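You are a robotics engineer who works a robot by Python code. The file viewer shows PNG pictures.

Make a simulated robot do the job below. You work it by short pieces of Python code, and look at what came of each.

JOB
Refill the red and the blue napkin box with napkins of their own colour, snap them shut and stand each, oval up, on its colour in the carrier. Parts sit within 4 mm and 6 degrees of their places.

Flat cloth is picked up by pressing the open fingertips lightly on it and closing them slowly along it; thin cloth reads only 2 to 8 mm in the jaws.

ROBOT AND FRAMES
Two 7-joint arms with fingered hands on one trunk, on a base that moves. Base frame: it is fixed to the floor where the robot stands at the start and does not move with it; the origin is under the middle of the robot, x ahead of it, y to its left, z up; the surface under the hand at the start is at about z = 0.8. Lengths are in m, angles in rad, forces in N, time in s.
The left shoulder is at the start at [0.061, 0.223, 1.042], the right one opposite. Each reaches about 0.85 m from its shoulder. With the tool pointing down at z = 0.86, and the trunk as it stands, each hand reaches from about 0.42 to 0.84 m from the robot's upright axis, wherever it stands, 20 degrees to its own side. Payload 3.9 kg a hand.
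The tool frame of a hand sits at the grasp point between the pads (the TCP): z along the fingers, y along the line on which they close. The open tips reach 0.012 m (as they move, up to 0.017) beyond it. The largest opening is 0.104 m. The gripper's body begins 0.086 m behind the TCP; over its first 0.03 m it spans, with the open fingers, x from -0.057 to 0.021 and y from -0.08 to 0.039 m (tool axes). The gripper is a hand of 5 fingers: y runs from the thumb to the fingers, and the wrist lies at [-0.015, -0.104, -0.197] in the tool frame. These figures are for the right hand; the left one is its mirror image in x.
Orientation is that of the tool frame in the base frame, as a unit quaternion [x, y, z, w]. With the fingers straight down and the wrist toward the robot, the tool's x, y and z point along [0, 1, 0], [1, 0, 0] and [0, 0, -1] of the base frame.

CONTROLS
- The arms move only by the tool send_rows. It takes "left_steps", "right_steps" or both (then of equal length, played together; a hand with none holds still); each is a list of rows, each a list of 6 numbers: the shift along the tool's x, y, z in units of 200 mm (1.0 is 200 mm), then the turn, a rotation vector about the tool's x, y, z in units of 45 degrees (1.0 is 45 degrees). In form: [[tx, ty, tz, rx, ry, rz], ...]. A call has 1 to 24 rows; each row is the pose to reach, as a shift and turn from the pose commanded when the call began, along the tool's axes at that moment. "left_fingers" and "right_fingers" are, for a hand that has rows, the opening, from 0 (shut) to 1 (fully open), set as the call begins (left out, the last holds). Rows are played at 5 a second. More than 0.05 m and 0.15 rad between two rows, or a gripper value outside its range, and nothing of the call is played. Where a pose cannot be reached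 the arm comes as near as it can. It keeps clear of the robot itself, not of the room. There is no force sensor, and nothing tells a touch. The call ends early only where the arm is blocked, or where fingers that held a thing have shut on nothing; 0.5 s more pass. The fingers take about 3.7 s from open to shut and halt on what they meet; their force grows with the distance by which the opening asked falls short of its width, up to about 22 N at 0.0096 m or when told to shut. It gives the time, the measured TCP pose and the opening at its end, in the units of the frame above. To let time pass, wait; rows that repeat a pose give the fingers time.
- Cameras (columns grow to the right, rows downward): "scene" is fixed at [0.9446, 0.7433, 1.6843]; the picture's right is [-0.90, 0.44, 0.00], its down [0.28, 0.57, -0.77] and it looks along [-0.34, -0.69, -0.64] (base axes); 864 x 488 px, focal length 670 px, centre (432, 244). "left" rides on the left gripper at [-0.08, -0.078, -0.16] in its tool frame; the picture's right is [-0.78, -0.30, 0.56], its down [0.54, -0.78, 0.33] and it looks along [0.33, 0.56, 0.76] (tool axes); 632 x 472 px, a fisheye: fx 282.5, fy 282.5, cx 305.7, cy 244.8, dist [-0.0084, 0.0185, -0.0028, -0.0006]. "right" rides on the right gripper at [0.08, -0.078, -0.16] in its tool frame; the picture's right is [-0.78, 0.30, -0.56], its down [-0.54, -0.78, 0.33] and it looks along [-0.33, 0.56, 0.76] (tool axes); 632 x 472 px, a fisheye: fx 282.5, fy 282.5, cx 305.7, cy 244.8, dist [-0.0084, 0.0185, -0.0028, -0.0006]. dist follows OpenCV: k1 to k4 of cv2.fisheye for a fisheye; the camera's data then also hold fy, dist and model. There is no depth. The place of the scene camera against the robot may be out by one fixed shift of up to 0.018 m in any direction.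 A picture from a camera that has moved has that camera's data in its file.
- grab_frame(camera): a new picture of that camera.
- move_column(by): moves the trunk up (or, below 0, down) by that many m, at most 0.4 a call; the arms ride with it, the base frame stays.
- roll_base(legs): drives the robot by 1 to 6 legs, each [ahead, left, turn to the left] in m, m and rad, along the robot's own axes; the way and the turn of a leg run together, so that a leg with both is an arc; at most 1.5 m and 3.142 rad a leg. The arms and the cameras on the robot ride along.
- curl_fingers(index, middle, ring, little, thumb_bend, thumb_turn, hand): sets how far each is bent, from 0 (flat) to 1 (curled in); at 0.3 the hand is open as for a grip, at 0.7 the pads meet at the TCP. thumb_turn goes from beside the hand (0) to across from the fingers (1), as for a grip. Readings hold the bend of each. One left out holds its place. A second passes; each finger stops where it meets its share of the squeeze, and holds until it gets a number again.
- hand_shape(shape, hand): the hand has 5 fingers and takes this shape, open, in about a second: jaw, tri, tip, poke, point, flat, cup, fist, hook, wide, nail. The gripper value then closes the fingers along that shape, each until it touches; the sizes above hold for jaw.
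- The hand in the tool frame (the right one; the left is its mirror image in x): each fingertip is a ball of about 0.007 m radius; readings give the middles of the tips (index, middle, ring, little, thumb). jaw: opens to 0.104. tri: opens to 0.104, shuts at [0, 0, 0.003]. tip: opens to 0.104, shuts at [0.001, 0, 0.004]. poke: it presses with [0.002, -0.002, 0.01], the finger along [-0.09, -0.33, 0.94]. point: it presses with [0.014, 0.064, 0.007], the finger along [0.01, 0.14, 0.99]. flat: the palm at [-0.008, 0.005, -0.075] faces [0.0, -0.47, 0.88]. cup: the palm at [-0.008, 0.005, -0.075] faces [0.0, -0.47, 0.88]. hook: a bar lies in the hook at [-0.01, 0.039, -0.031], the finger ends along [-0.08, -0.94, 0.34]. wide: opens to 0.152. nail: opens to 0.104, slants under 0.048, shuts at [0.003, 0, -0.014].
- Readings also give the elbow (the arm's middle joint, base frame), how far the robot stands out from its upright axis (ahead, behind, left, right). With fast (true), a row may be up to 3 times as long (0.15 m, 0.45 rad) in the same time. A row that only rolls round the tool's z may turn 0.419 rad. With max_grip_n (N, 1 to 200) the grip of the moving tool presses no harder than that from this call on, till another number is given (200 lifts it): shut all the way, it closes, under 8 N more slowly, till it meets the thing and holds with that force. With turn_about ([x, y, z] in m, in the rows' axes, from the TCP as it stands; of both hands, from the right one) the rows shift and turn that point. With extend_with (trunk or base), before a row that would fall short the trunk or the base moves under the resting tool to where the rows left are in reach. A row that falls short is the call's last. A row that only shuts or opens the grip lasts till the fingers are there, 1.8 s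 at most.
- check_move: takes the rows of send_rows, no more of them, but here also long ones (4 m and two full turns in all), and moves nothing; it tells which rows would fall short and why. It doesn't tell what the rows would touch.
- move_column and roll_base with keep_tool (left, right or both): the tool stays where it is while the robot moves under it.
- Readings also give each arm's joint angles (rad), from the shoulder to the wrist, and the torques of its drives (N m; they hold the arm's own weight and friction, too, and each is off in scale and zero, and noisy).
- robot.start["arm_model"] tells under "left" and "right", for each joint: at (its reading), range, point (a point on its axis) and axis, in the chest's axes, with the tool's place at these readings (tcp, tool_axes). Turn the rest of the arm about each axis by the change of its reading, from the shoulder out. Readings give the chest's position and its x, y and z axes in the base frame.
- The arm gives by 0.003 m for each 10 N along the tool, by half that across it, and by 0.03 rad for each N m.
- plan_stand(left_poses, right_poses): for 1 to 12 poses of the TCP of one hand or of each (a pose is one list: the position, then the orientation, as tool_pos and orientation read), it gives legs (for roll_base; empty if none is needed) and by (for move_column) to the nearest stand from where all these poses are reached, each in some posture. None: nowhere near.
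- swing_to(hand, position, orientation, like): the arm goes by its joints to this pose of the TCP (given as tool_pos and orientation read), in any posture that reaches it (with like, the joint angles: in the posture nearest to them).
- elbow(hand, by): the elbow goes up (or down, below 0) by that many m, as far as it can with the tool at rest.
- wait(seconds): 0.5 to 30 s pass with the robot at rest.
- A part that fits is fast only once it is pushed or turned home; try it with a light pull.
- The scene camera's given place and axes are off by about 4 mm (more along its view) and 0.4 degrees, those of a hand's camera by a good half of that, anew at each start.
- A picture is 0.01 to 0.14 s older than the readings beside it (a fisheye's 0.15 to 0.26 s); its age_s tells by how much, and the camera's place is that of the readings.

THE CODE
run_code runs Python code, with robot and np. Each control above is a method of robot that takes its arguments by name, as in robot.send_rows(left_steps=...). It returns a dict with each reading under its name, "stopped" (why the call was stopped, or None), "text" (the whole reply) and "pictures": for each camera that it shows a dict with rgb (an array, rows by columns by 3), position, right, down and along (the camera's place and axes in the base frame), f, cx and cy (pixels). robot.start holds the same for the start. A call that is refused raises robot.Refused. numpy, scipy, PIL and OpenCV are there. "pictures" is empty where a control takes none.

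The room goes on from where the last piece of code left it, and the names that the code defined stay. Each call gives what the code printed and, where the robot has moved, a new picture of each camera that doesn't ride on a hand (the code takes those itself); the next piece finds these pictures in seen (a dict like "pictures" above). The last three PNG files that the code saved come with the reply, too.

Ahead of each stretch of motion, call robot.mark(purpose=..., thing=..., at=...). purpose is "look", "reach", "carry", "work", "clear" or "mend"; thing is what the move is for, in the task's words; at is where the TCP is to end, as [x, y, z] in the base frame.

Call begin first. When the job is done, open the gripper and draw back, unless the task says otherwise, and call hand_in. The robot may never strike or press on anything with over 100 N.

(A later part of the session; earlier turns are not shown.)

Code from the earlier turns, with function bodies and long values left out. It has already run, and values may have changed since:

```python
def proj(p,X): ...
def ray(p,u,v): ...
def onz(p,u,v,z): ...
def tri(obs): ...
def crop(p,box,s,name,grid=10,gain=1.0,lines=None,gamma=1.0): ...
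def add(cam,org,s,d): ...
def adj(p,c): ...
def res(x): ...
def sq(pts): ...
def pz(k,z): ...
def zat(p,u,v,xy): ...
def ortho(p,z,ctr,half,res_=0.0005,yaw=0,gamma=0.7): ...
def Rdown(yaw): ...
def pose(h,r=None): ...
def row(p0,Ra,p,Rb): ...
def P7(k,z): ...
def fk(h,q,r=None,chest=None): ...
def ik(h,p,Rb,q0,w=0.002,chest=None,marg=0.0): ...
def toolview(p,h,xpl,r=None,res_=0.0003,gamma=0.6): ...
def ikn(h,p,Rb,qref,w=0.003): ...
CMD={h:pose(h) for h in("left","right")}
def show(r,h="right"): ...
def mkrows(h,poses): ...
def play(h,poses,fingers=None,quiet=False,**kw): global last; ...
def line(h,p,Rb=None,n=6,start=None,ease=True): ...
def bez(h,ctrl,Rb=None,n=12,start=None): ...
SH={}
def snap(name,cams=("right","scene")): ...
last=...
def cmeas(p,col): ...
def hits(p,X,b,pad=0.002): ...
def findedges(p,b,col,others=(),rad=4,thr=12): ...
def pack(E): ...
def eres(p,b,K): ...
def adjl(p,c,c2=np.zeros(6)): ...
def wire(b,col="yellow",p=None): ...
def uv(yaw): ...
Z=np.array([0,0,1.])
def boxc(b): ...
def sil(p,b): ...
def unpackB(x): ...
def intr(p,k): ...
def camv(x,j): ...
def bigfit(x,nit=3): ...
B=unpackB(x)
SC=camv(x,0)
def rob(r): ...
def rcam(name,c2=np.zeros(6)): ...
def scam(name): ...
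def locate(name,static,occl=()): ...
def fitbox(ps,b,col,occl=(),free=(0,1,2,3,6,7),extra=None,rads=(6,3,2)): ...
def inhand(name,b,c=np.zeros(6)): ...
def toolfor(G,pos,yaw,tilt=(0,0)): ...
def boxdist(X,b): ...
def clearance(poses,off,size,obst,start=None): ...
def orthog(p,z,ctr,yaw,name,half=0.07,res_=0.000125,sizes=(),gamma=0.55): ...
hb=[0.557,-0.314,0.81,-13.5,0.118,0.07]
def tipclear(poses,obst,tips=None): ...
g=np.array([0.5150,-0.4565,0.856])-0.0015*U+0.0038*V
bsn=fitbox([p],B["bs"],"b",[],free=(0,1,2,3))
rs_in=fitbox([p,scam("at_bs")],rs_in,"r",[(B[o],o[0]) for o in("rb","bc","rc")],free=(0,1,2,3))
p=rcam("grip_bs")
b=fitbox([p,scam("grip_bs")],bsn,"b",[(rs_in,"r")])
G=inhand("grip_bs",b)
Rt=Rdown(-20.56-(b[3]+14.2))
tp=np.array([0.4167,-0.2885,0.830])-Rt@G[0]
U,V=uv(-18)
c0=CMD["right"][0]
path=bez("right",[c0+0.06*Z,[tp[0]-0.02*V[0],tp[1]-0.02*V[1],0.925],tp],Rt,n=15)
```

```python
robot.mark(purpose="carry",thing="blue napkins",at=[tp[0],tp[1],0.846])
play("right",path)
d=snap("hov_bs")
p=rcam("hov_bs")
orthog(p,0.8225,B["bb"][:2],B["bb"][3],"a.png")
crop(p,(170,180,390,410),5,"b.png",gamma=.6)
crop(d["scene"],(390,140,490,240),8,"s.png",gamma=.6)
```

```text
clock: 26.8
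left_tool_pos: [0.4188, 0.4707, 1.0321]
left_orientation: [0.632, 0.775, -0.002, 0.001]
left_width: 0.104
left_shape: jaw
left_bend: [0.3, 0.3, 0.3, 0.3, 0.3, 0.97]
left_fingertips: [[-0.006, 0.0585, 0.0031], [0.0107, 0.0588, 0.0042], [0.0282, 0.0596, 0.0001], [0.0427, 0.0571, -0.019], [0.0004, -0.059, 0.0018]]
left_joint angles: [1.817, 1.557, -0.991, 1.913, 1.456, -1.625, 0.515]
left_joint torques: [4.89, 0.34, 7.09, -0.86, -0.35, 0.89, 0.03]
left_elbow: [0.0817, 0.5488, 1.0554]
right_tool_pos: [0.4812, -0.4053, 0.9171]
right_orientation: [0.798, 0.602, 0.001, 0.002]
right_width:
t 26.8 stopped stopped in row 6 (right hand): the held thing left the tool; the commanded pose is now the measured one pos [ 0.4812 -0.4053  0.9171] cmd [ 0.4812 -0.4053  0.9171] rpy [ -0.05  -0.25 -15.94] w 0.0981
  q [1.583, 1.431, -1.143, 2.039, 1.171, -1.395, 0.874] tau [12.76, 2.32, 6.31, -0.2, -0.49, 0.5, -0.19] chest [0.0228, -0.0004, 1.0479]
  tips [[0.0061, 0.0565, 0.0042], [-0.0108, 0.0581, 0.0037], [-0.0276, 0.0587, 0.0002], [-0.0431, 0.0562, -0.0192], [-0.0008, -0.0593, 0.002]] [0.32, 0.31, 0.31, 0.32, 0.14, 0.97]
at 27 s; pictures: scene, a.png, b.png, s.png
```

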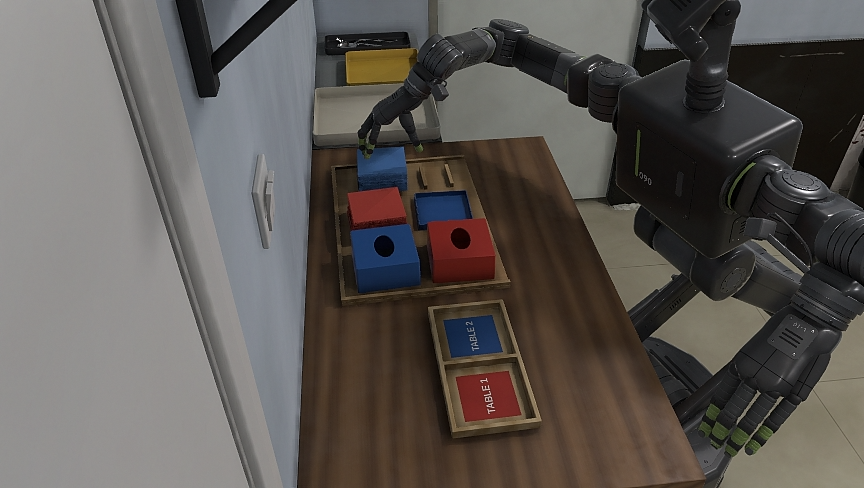

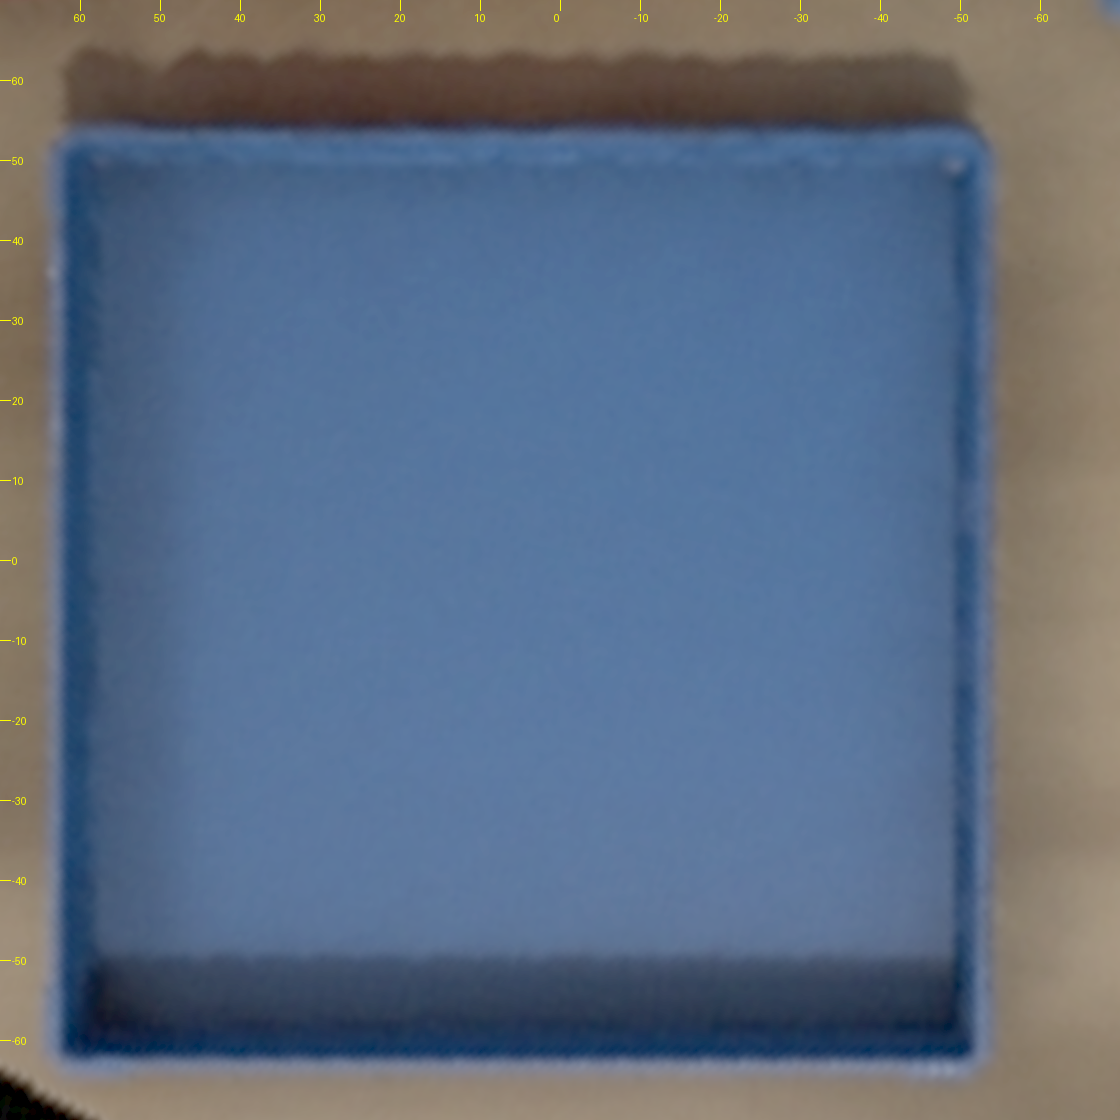

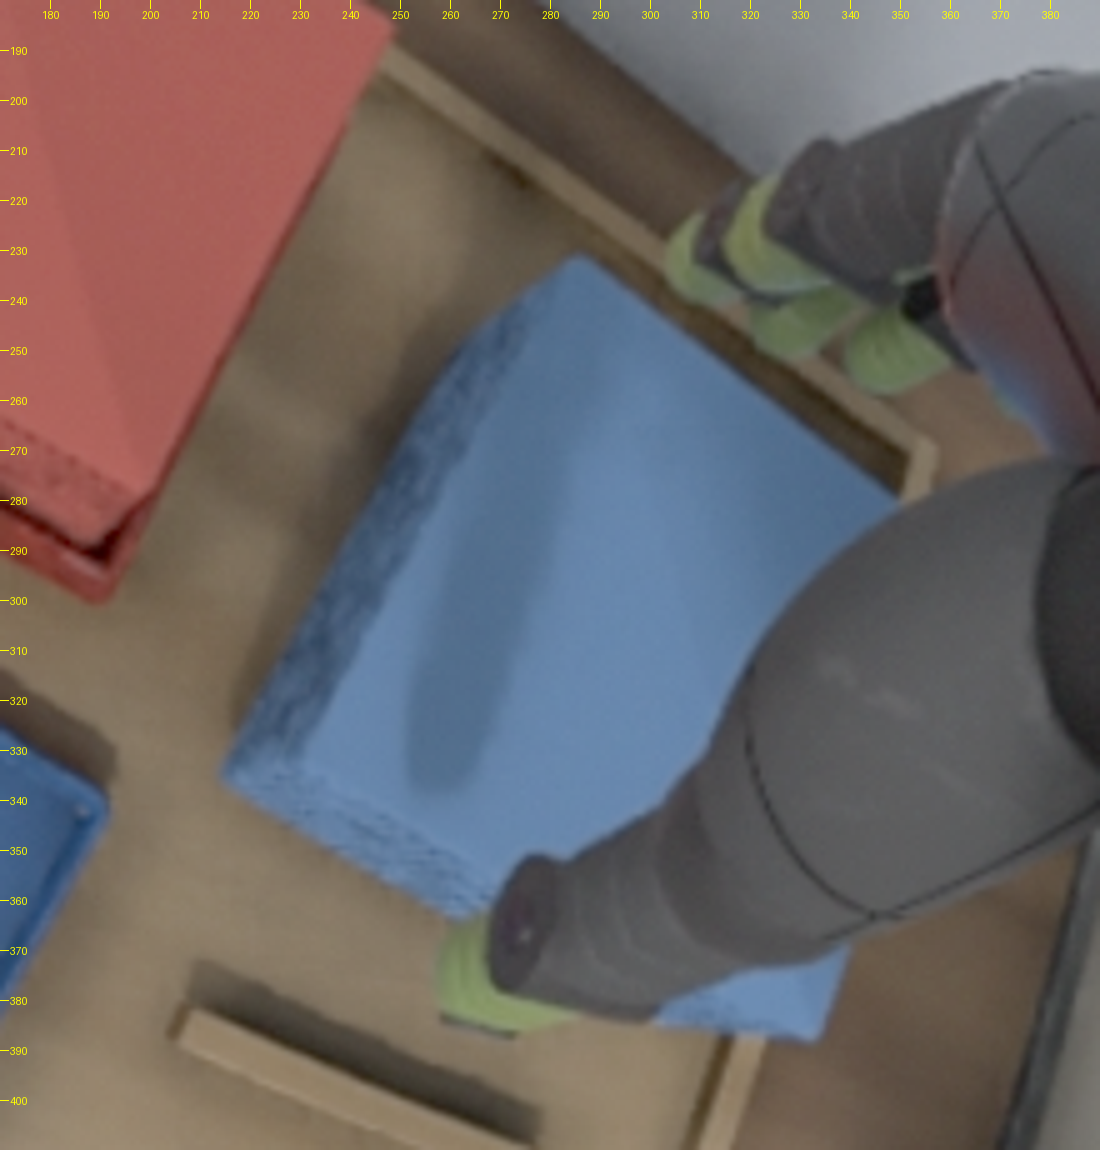

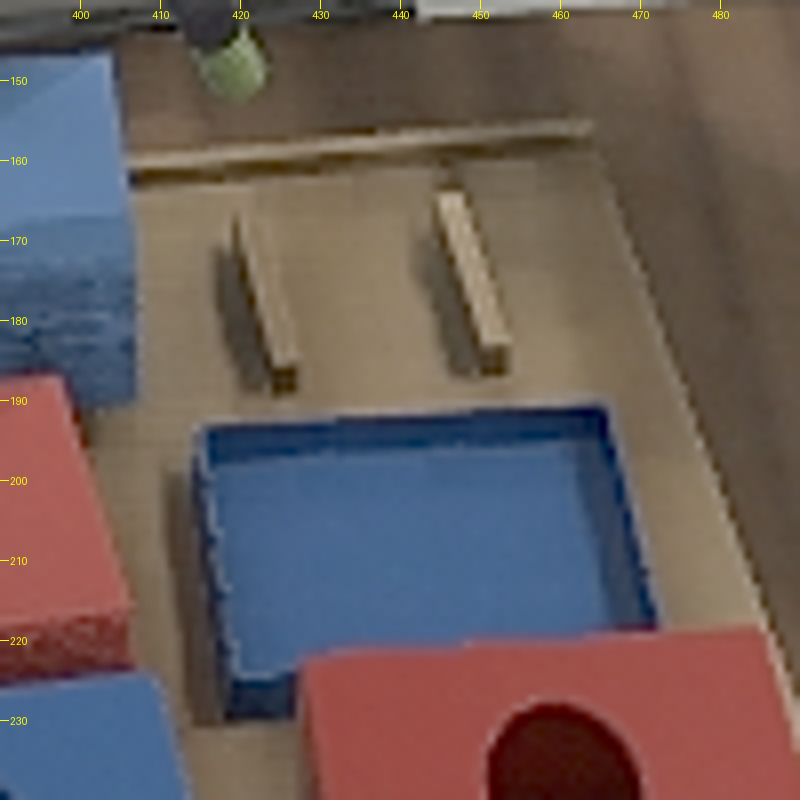

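```python
print(last["text"][-900:])
d=snap("drop_bs")
hb2=[0.495,-0.45,0.81,-17,0.115,0.065]
p,c=locate("drop_bs",["rc","bc","bb","rb"],[(hb2,"b"),(rs_in,"r")])
b=fitbox([p,scam("drop_bs")],[0.493,-0.452,0.82,-17,0.1075,0.0496],"b",[(rs_in,"r")],rads=(10,6,3,2))
crop(p,(0,60,400,460),3,"b.png",gamma=.6,lines=wire(b,p=p)+wire(B["bb"],p=p)+wire(rs_in,p=p))
crop(scam("drop_bs"),(325,120,445,240),8,"s.png",gamma=.6,lines=wire(b,p=SC))
# what the grips looked like
crop(SH["grip_bs"]["scene"],(325,120,425,200),10,"a.png",gamma=.6)
```

```text
1]
right_orientation: [0.798, 0.602, 0.001, 0.002]
right_width: 0.0981
right_shape: wide
right_bend: [0.32, 0.31, 0.31, 0.32, 0.14, 0.97]
right_fingertips: [[0.0061, 0.0565, 0.0042], [-0.0108, 0.0581, 0.0037], [-0.0276, 0.0587, 0.0002], [-0.0431, 0.0562, -0.0192], [-0.0008, -0.0593, 0.002]]
right_joint angles: [1.583, 1.431, -1.143, 2.039, 1.171, -1.395, 0.874]
right_joint torques: [12.76, 2.32, 6.31, -0.2, -0.49, 0.5, -0.19]
right_elbow: [0.1223, -0.5474, 1.0383]
right joints allow a turn about the tool's z of: [2.443, -3.491]
trunk travel left (down, up): [-0.167, 0.224]
robot x, y, heading: [0.0005, -0.0021, 0.003]
stands out: [0.554, 0.427, 0.612, 0.613]
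chest position: [0.0228, -0.0004, 1.0479]
chest axes: [[0.9839, -0.0001, -0.1787], [0.0, 1.0, -0.0004], [0.1787, 0.0004, 0.9839]]
stopped in row 6 (right hand): the held thing left the tool; the commanded pose is now the measured one
cam corr [ 0.0023 -0.0046 -0.0023 -0.0061 -0.0025  0.0018] [('rc', 24), ('bc', 40), ('bb', 104), ('rb', 42)]
box [  0.4909  -0.4508   0.8222 -20.5083   0.1075   0.0496  -0.3229   1.0958] n [61, 16] rms [0.18, 0.34] sd [0.0003 0.0003 0.0004 0.2687 0.6589 0.6153]
at 27 s; pictures: b.png, s.png, a.png
```

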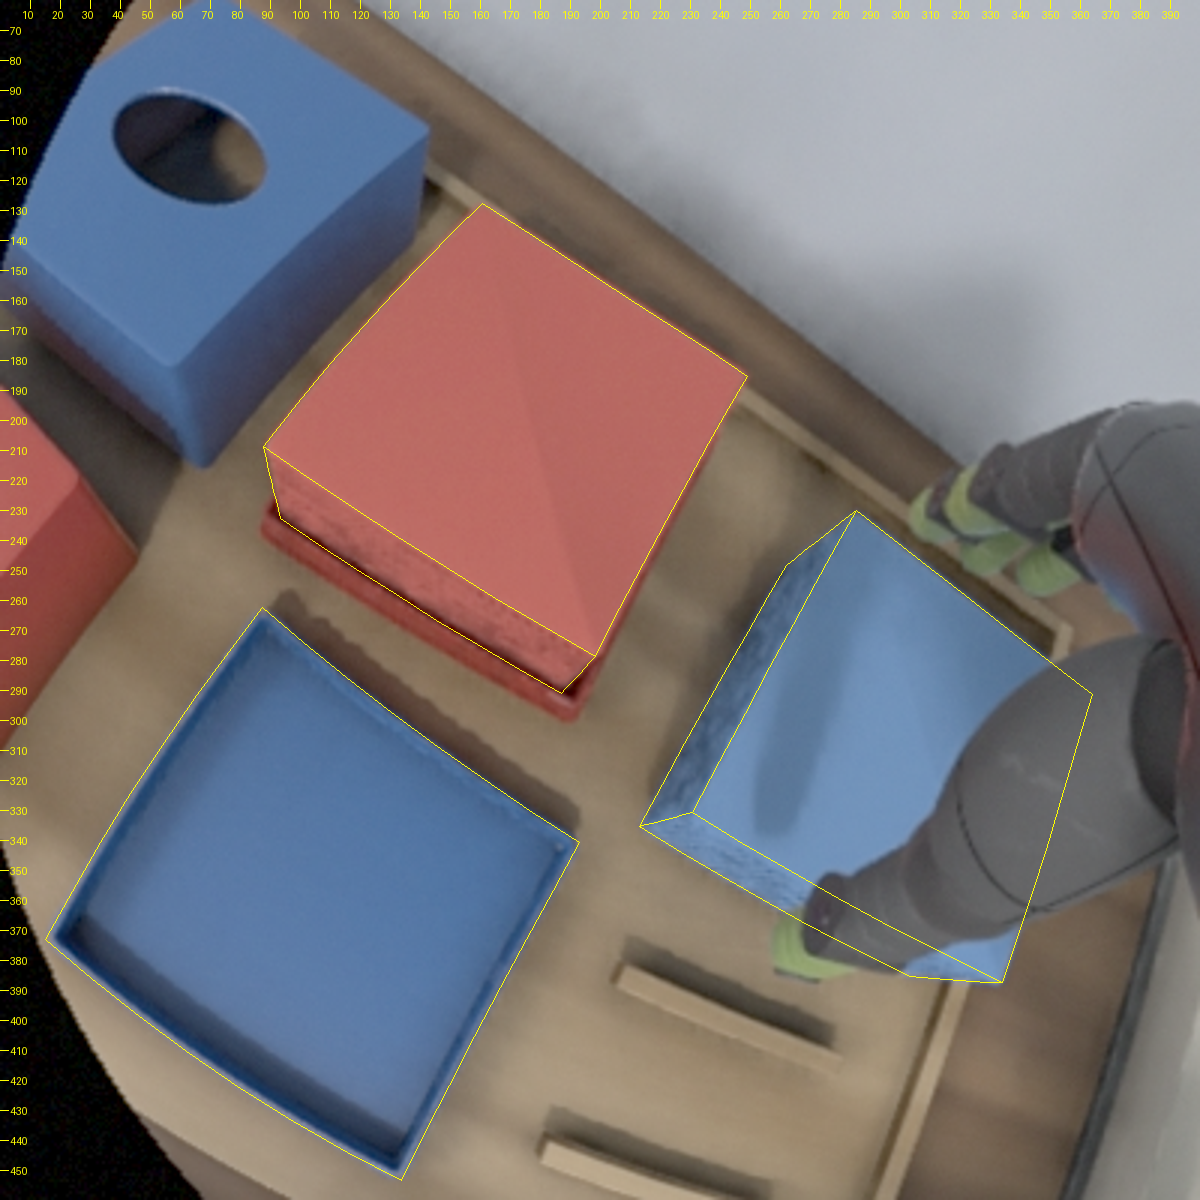

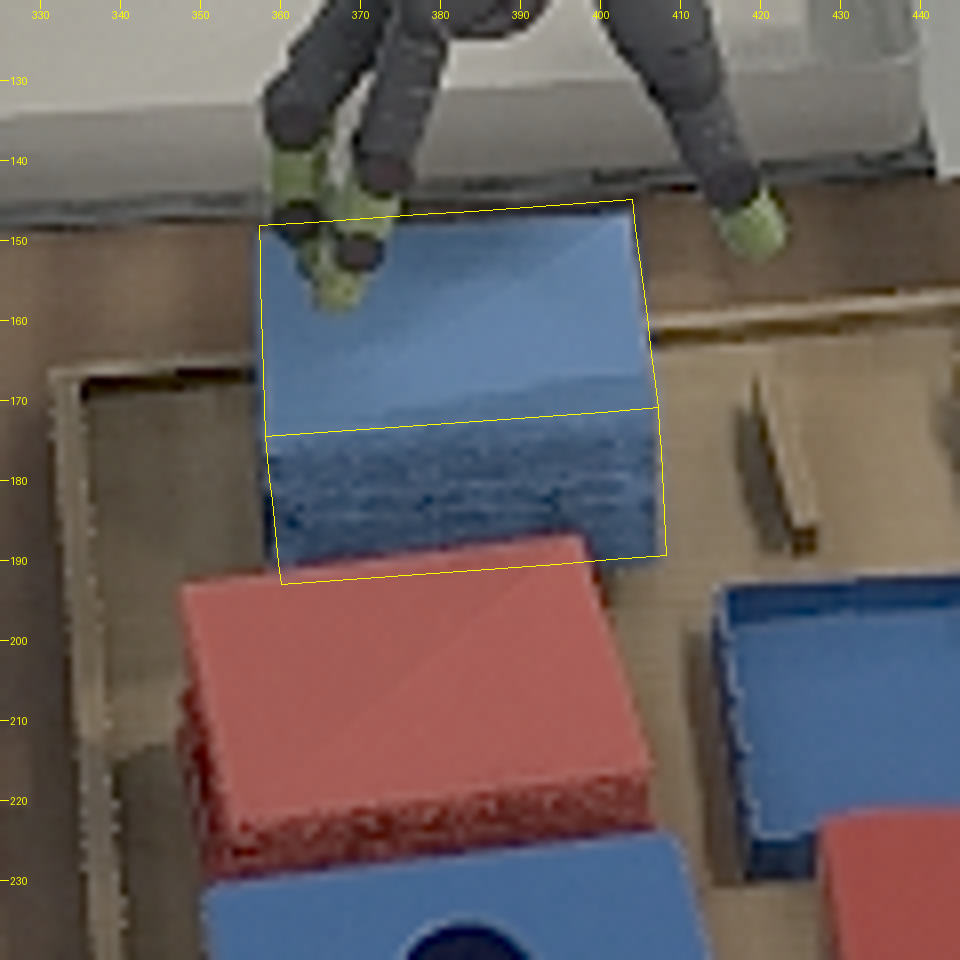

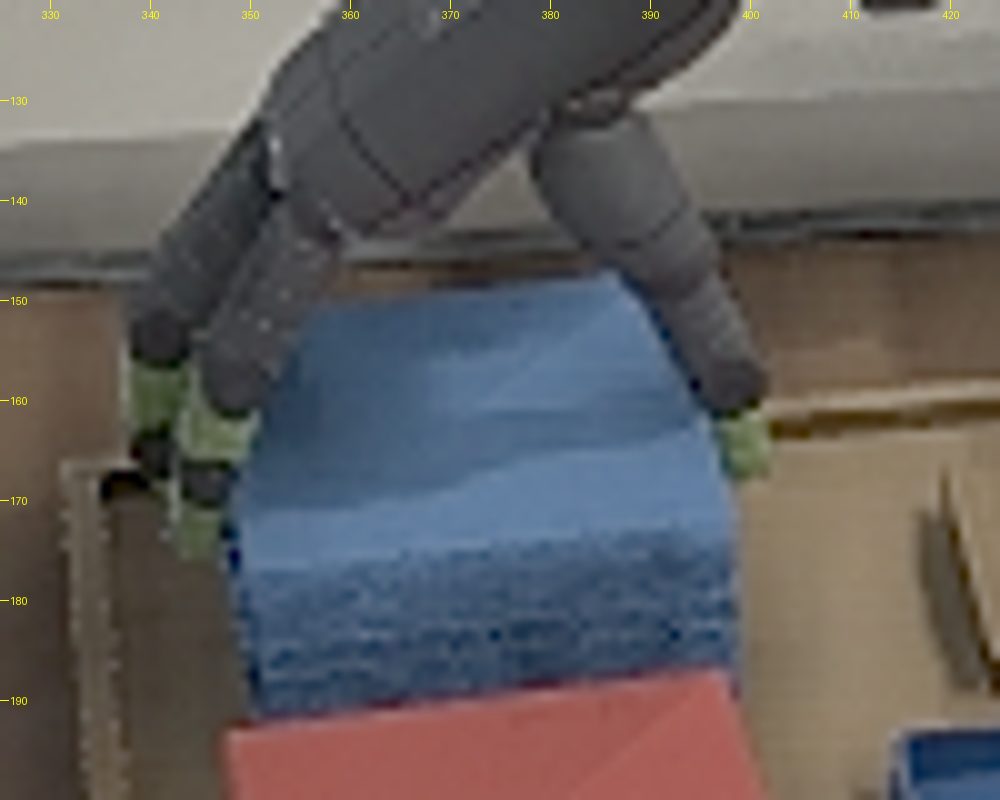

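```python
U,V=uv(-20.2)
g=np.array([0.4905,-0.4503,0.849])-0.0025*U+0.004*V
c0=CMD["right"][0]
path=bez("right",[[g[0],g[1],0.915],[g[0],g[1],0.885],g],Rdown(-20.0),n=10)
print(tipclear(path,dict(rs=rs_in,bs=b),SH["at_bs"]["r"]["right_fingertips"]))
robot.mark(purpose="mend",thing="blue napkins",at=list(g))
play("right",path,fingers=0.85)
d=snap("at_bs2"); p=rcam("at_bs2")
b2=fitbox([p,scam("at_bs2")],b,"b",[(rs_in,"r")]); G=inhand("at_bs2",b2); print(G)
crop(p,(170,150,420,430),4,"a.png",gamma=.6,lines=wire(b2,p=p))
if abs(G[0][1]-0.002)<0.004 and abs(G[0][0]+0.004)<0.005:
    play("right",[CMD["right"]],fingers=0.0,max_grip_n=18)
    d=snap("grip_bs2"); p=rcam("grip_bs2")
    b2=fitbox([p,scam("grip_bs2")],b2,"b",[(rs_in,"r")]); G=inhand("grip_bs2",b2); print(G)
    crop(p,(170,150,420,430),4,"b.png",gamma=.6,lines=wire(b2,p=p))
crop(d["scene"],(335,120,435,200),10,"s.png",gamma=.6)
```

```text
{'rs': 0.072, 'bs': -0.0008}
t 29.2 stopped None pos [ 0.4902 -0.4481  0.8487] cmd [ 0.4895 -0.4457  0.849 ] rpy [ -0.03   0.16 -19.95] w 0.1294
  q [1.431, 1.48, -1.213, 1.96, 1.065, -1.194, 0.911] tau [11.67, 6.4, 6.05, -0.05, -0.62, 0.7, -0.09] chest [0.023, -0.0008, 1.0479]
  tips [[0.0057, 0.0714, -0.0052], [-0.0115, 0.0712, -0.0041], [-0.0276, 0.0715, -0.008], [-0.0441, 0.0667, -0.0271], [-0.0003, -0.0714, -0.0062]] [0.23, 0.23, 0.22, 0.15, 0.0, 1.0]
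box [  0.4898  -0.4512   0.8177 -20.6695   0.1075   0.0496   0.3675   1.1798] n [70, 11] rms [0.17, 0.37] sd [0.0001 0.0001 0.0003 0.1825 0.486  0.4866]
(array([-0.00307092,  0.00078541,  0.03095654]), array([[-0.01254111,  0.99989571, -0.00716177],
       [ 0.99976272,  0.01266637,  0.0177219 ],
       [ 0.01781077, -0.00693782, -0.9998173 ]]))
t 31.1 stopped None pos [ 0.4895 -0.4479  0.8517] cmd [ 0.4895 -0.4457  0.849 ] rpy [ -0.03   0.16 -19.95] w 0.1123
  q [1.433, 1.48, -1.211, 1.963, 1.066, -1.197, 0.911] tau [11.6, 4.87, 5.65, -0.07, -0.55, 0.51, -0.11] chest [0.0225, -0.0005, 1.0479]
  tips [[0.0058, 0.0629, -0.0005], [-0.0109, 0.0597, 0.0038], [-0.0283, 0.0602, 0.0004], [-0.0434, 0.0591, -0.0208], [0.0019, -0.0577, 0.0011]] [0.3, 0.29, 0.3, 0.29, 0.38, 0.97]
box [  0.4908  -0.4509   0.8202 -22.868    0.1075   0.0496   0.7195   0.5119] n [69, 8] rms [0.17, 0.24] sd [0.0001 0.0002 0.0003 0.181  0.4996 0.4939]
(array([-0.00233571,  0.00230301,  0.0314733 ]), array([[-0.05089642,  0.99861289, -0.0134852 ],
       [ 0.99868483,  0.05097433,  0.00549759],
       [ 0.00617736, -0.01318766, -0.99989396]]))
at 31 s; pictures: scene, a.png, b.png, s.png
```

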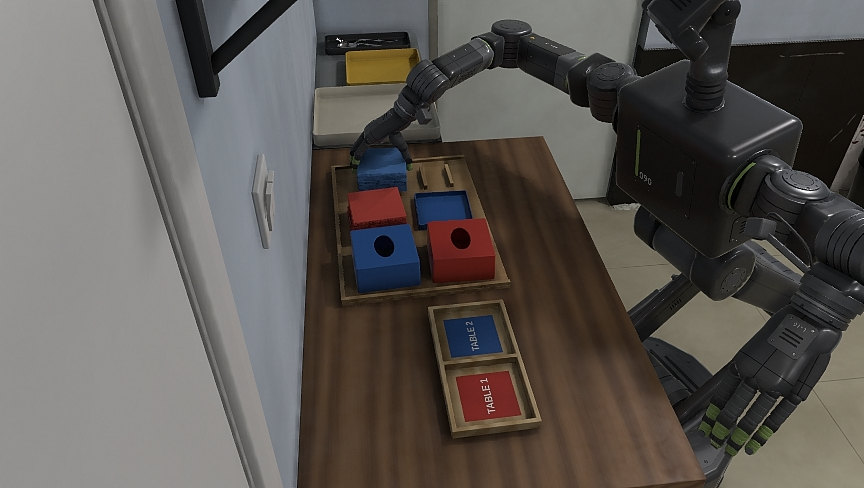

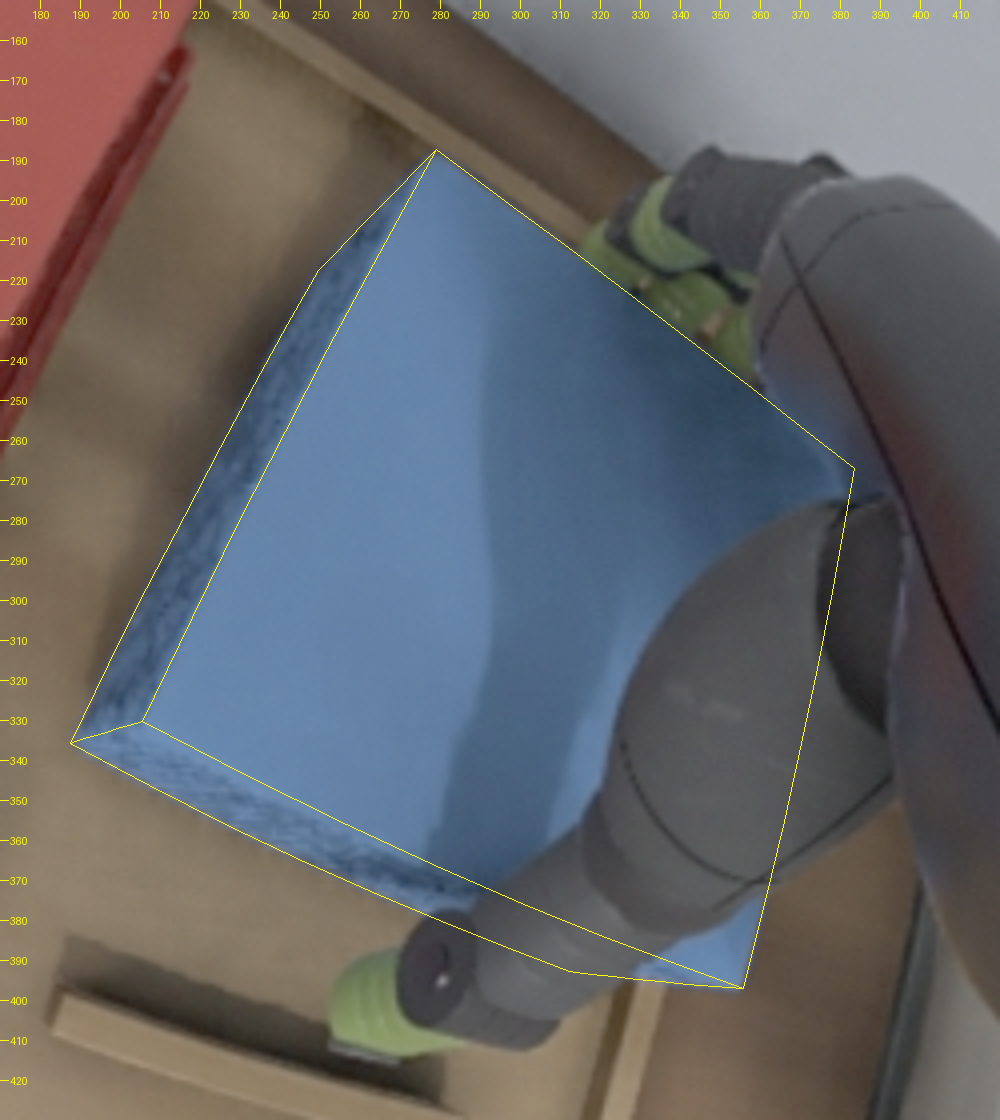

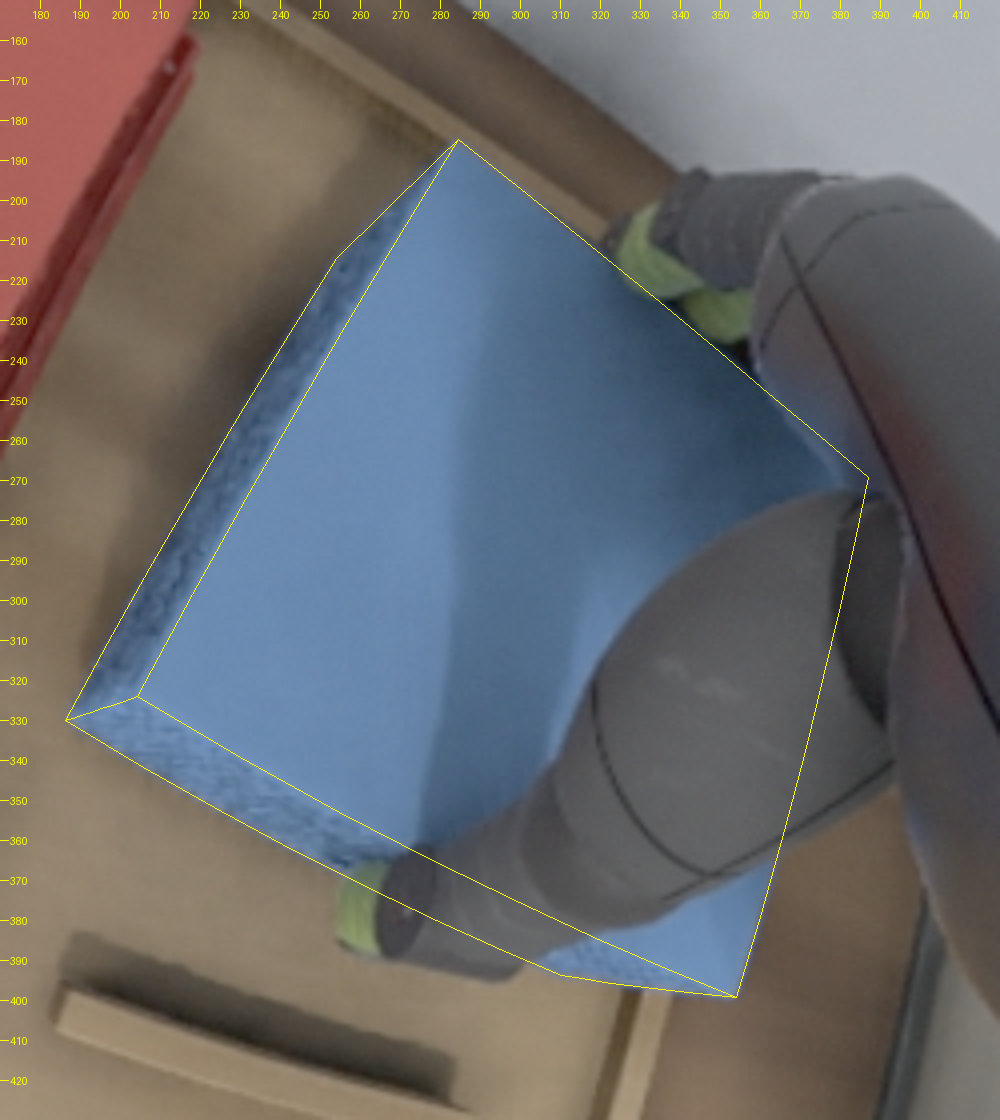

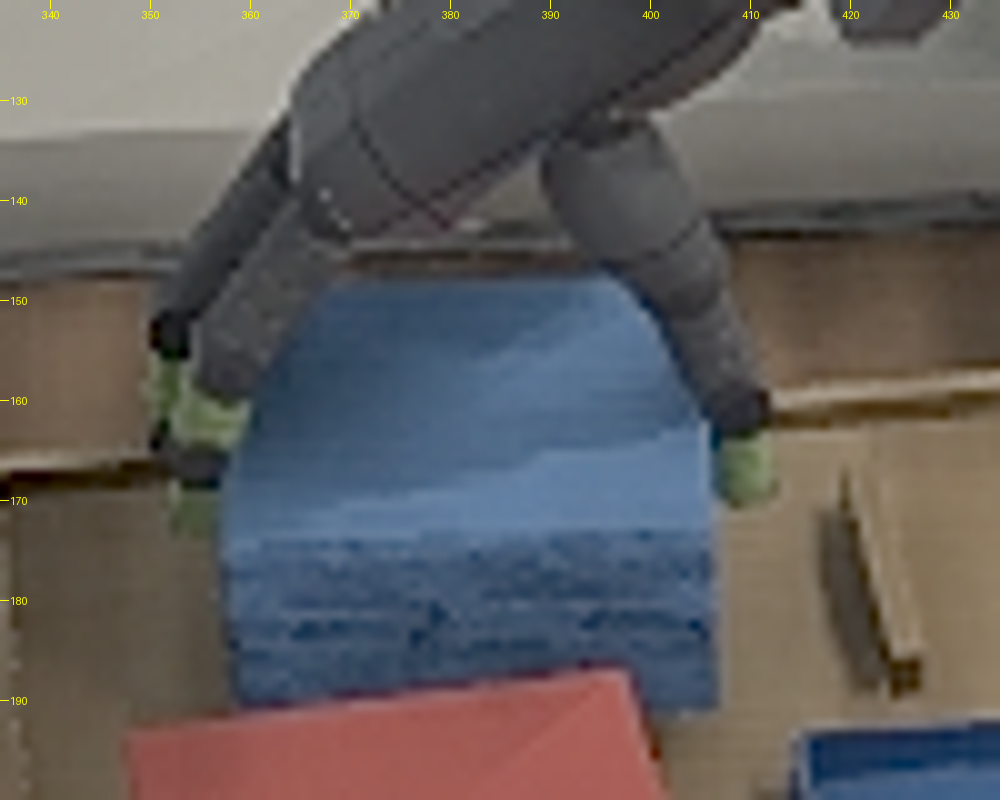

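```python
robot.mark(purpose="carry",thing="blue napkins",at=[0.417,-0.286,0.843])
play("right",line("right",CMD["right"][0]+0.018*Z,n=4))
d=snap("lift_bs2"); p=rcam("lift_bs2")
b3=b2.copy(); b3[2]+=0.016
b3=fitbox([p,scam("lift_bs2")],b3,"b",[(rs_in,"r")],rads=(10,6,3,2)); G=inhand("lift_bs2",b3); print(G)
crop(p,(170,150,420,430),4,"b.png",gamma=.6,lines=wire(b3,p=p))
crop(d["scene"],(335,120,435,200),10,"s.png",gamma=.6)
```

```text
t 33.0 stopped None pos [ 0.4893 -0.4472  0.8658] cmd [ 0.4895 -0.4457  0.867 ] rpy [ -0.03   0.16 -19.95] w 0.1012
  q [1.454, 1.48, -1.183, 1.967, 1.093, -1.239, 0.894] tau [12.18, 6.45, 6.49, -0.02, -0.66, 0.71, -0.12] chest [0.0231, -0.0008, 1.0479]
  tips [[0.0053, 0.0627, -0.0021], [-0.0099, 0.061, 0.0038], [-0.0274, 0.0607, 0.0007], [-0.0434, 0.0594, -0.0209], [-0.0005, -0.0565, 0.0009]] [0.29, 0.29, 0.29, 0.28, 0.36, 0.97]
box [  0.4915  -0.4494   0.8363 -22.3792   0.1075   0.0496   0.332    0.0499] n [69, 19] rms [0.14, 0.51] sd [0.0001 0.0001 0.0003 0.169  0.4534 0.4714]
(array([-0.00132621,  0.00287494,  0.02951244]), array([[-0.04238015,  0.99908159, -0.00631623],
       [ 0.99909977,  0.04236726, -0.00216053],
       [-0.00189095, -0.00640211, -0.99997772]]))
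at 33 s; pictures: scene, b.png, s.png
```

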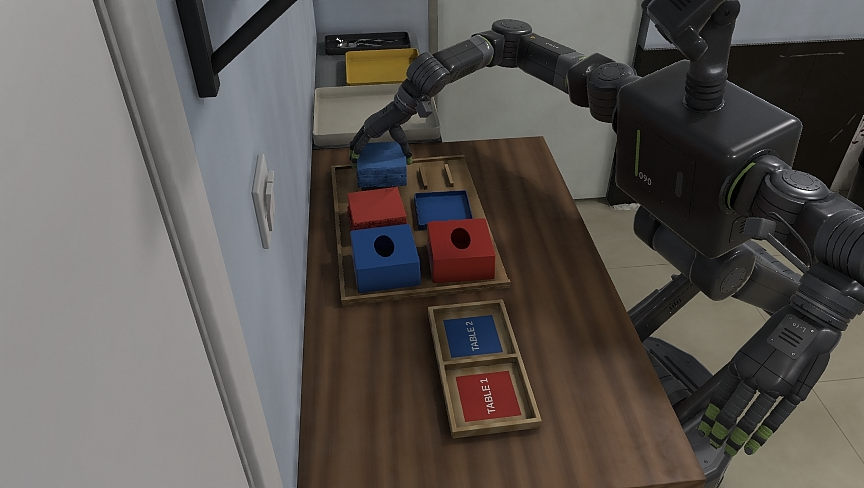

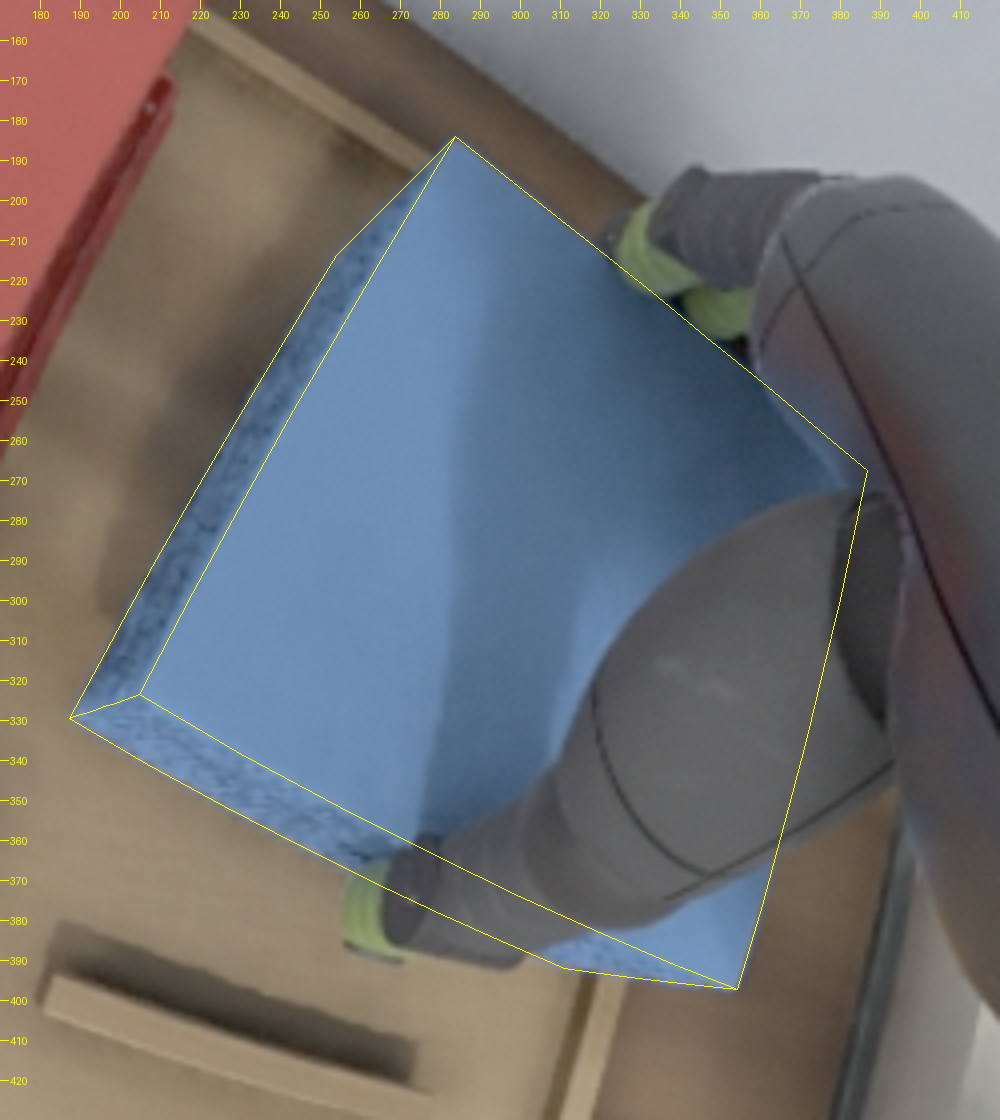

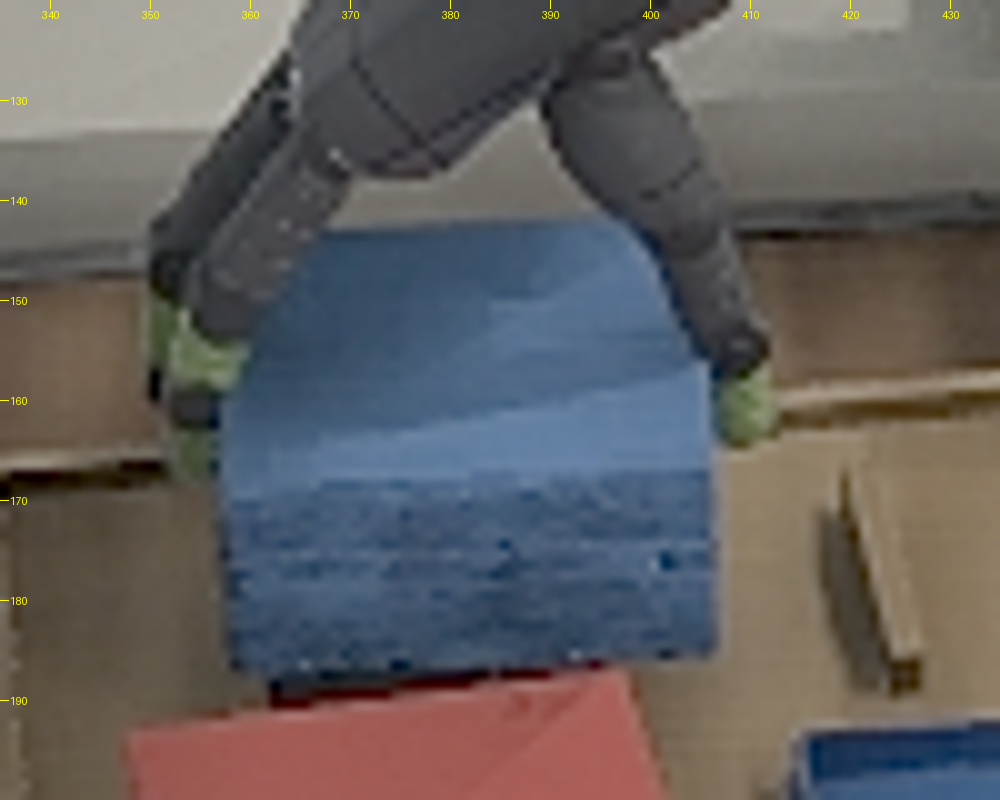

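```python
Rt=Rdown(-20.56+2.4); tp=np.array([0.4167,-0.2885,0.829])-Rt@G[0]
U,V=uv(-18); c0=CMD["right"][0]
path=bez("right",[c0-0.095*U+0.01*V+0.02*Z,tp-0.02*V+0.028*Z,tp],Rt,n=15)
cl=clearance(path,G[0],0.110,dict(rs=rs_in,rc=B["rc"],bb=B["bb"])); print(cl,tp)
if cl["rs"]>0.012:
    play("right",path)
    d=snap("hov_bs")
    p=rcam("hov_bs")
    orthog(p,0.8225,B["bb"][:2],B["bb"][3],"a.png")
    crop(p,(170,170,390,410),5,"b.png",gamma=.6)
    crop(d["scene"],(390,140,490,240),8,"s.png",gamma=.6)
```

```text
{'rs': 0.0119, 'rc': 0.048, 'bb': 0.0073} [ 0.4143816  -0.28634381  0.85851244]
at 33 s; pictures: none, as the robot has not moved
```

```python
path=bez("right",[c0-0.115*U+0.022*Z,tp-0.02*V-0.005*U+0.028*Z,tp],Rt,n=15)
cl=clearance(path,G[0],0.110,dict(rs=rs_in,rc=B["rc"],bb=B["bb"])); print(cl,tp)
if cl["rs"]>0.015:
    play("right",path)
    d=snap("hov_bs")
    p=rcam("hov_bs")
    orthog(p,0.8225,B["bb"][:2],B["bb"][3],"a.png")
    crop(p,(170,170,390,410),5,"b.png",gamma=.6)
    crop(d["scene"],(390,140,490,240),8,"s.png",gamma=.6)
```

```text
{'rs': 0.0249, 'rc': 0.048, 'bb': 0.0073} [ 0.4143816  -0.28634381  0.85851244]
t 37.0 stopped None pos [ 0.4137 -0.2873  0.8579] cmd [ 0.4144 -0.2863  0.8585] rpy [ -0.03   0.16 -18.23] w 0.1015
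  q [1.471, 1.297, -1.208, 2.445, 0.956, -1.593, 1.407] tau [11.71, 4.33, 5.4, -0.22, -0.86, 0.32, -0.16] chest [0.0216, 0.0013, 1.0486]
  tips [[0.0053, 0.0627, -0.0021], [-0.0105, 0.0607, 0.0034], [-0.0278, 0.0599, -0.0001], [-0.0429, 0.0588, -0.0211], [0.0014, -0.058, 0.0021]] [0.29, 0.29, 0.29, 0.3, 0.36, 0.97]
at 37 s; pictures: scene, a.png, b.png, s.png
```

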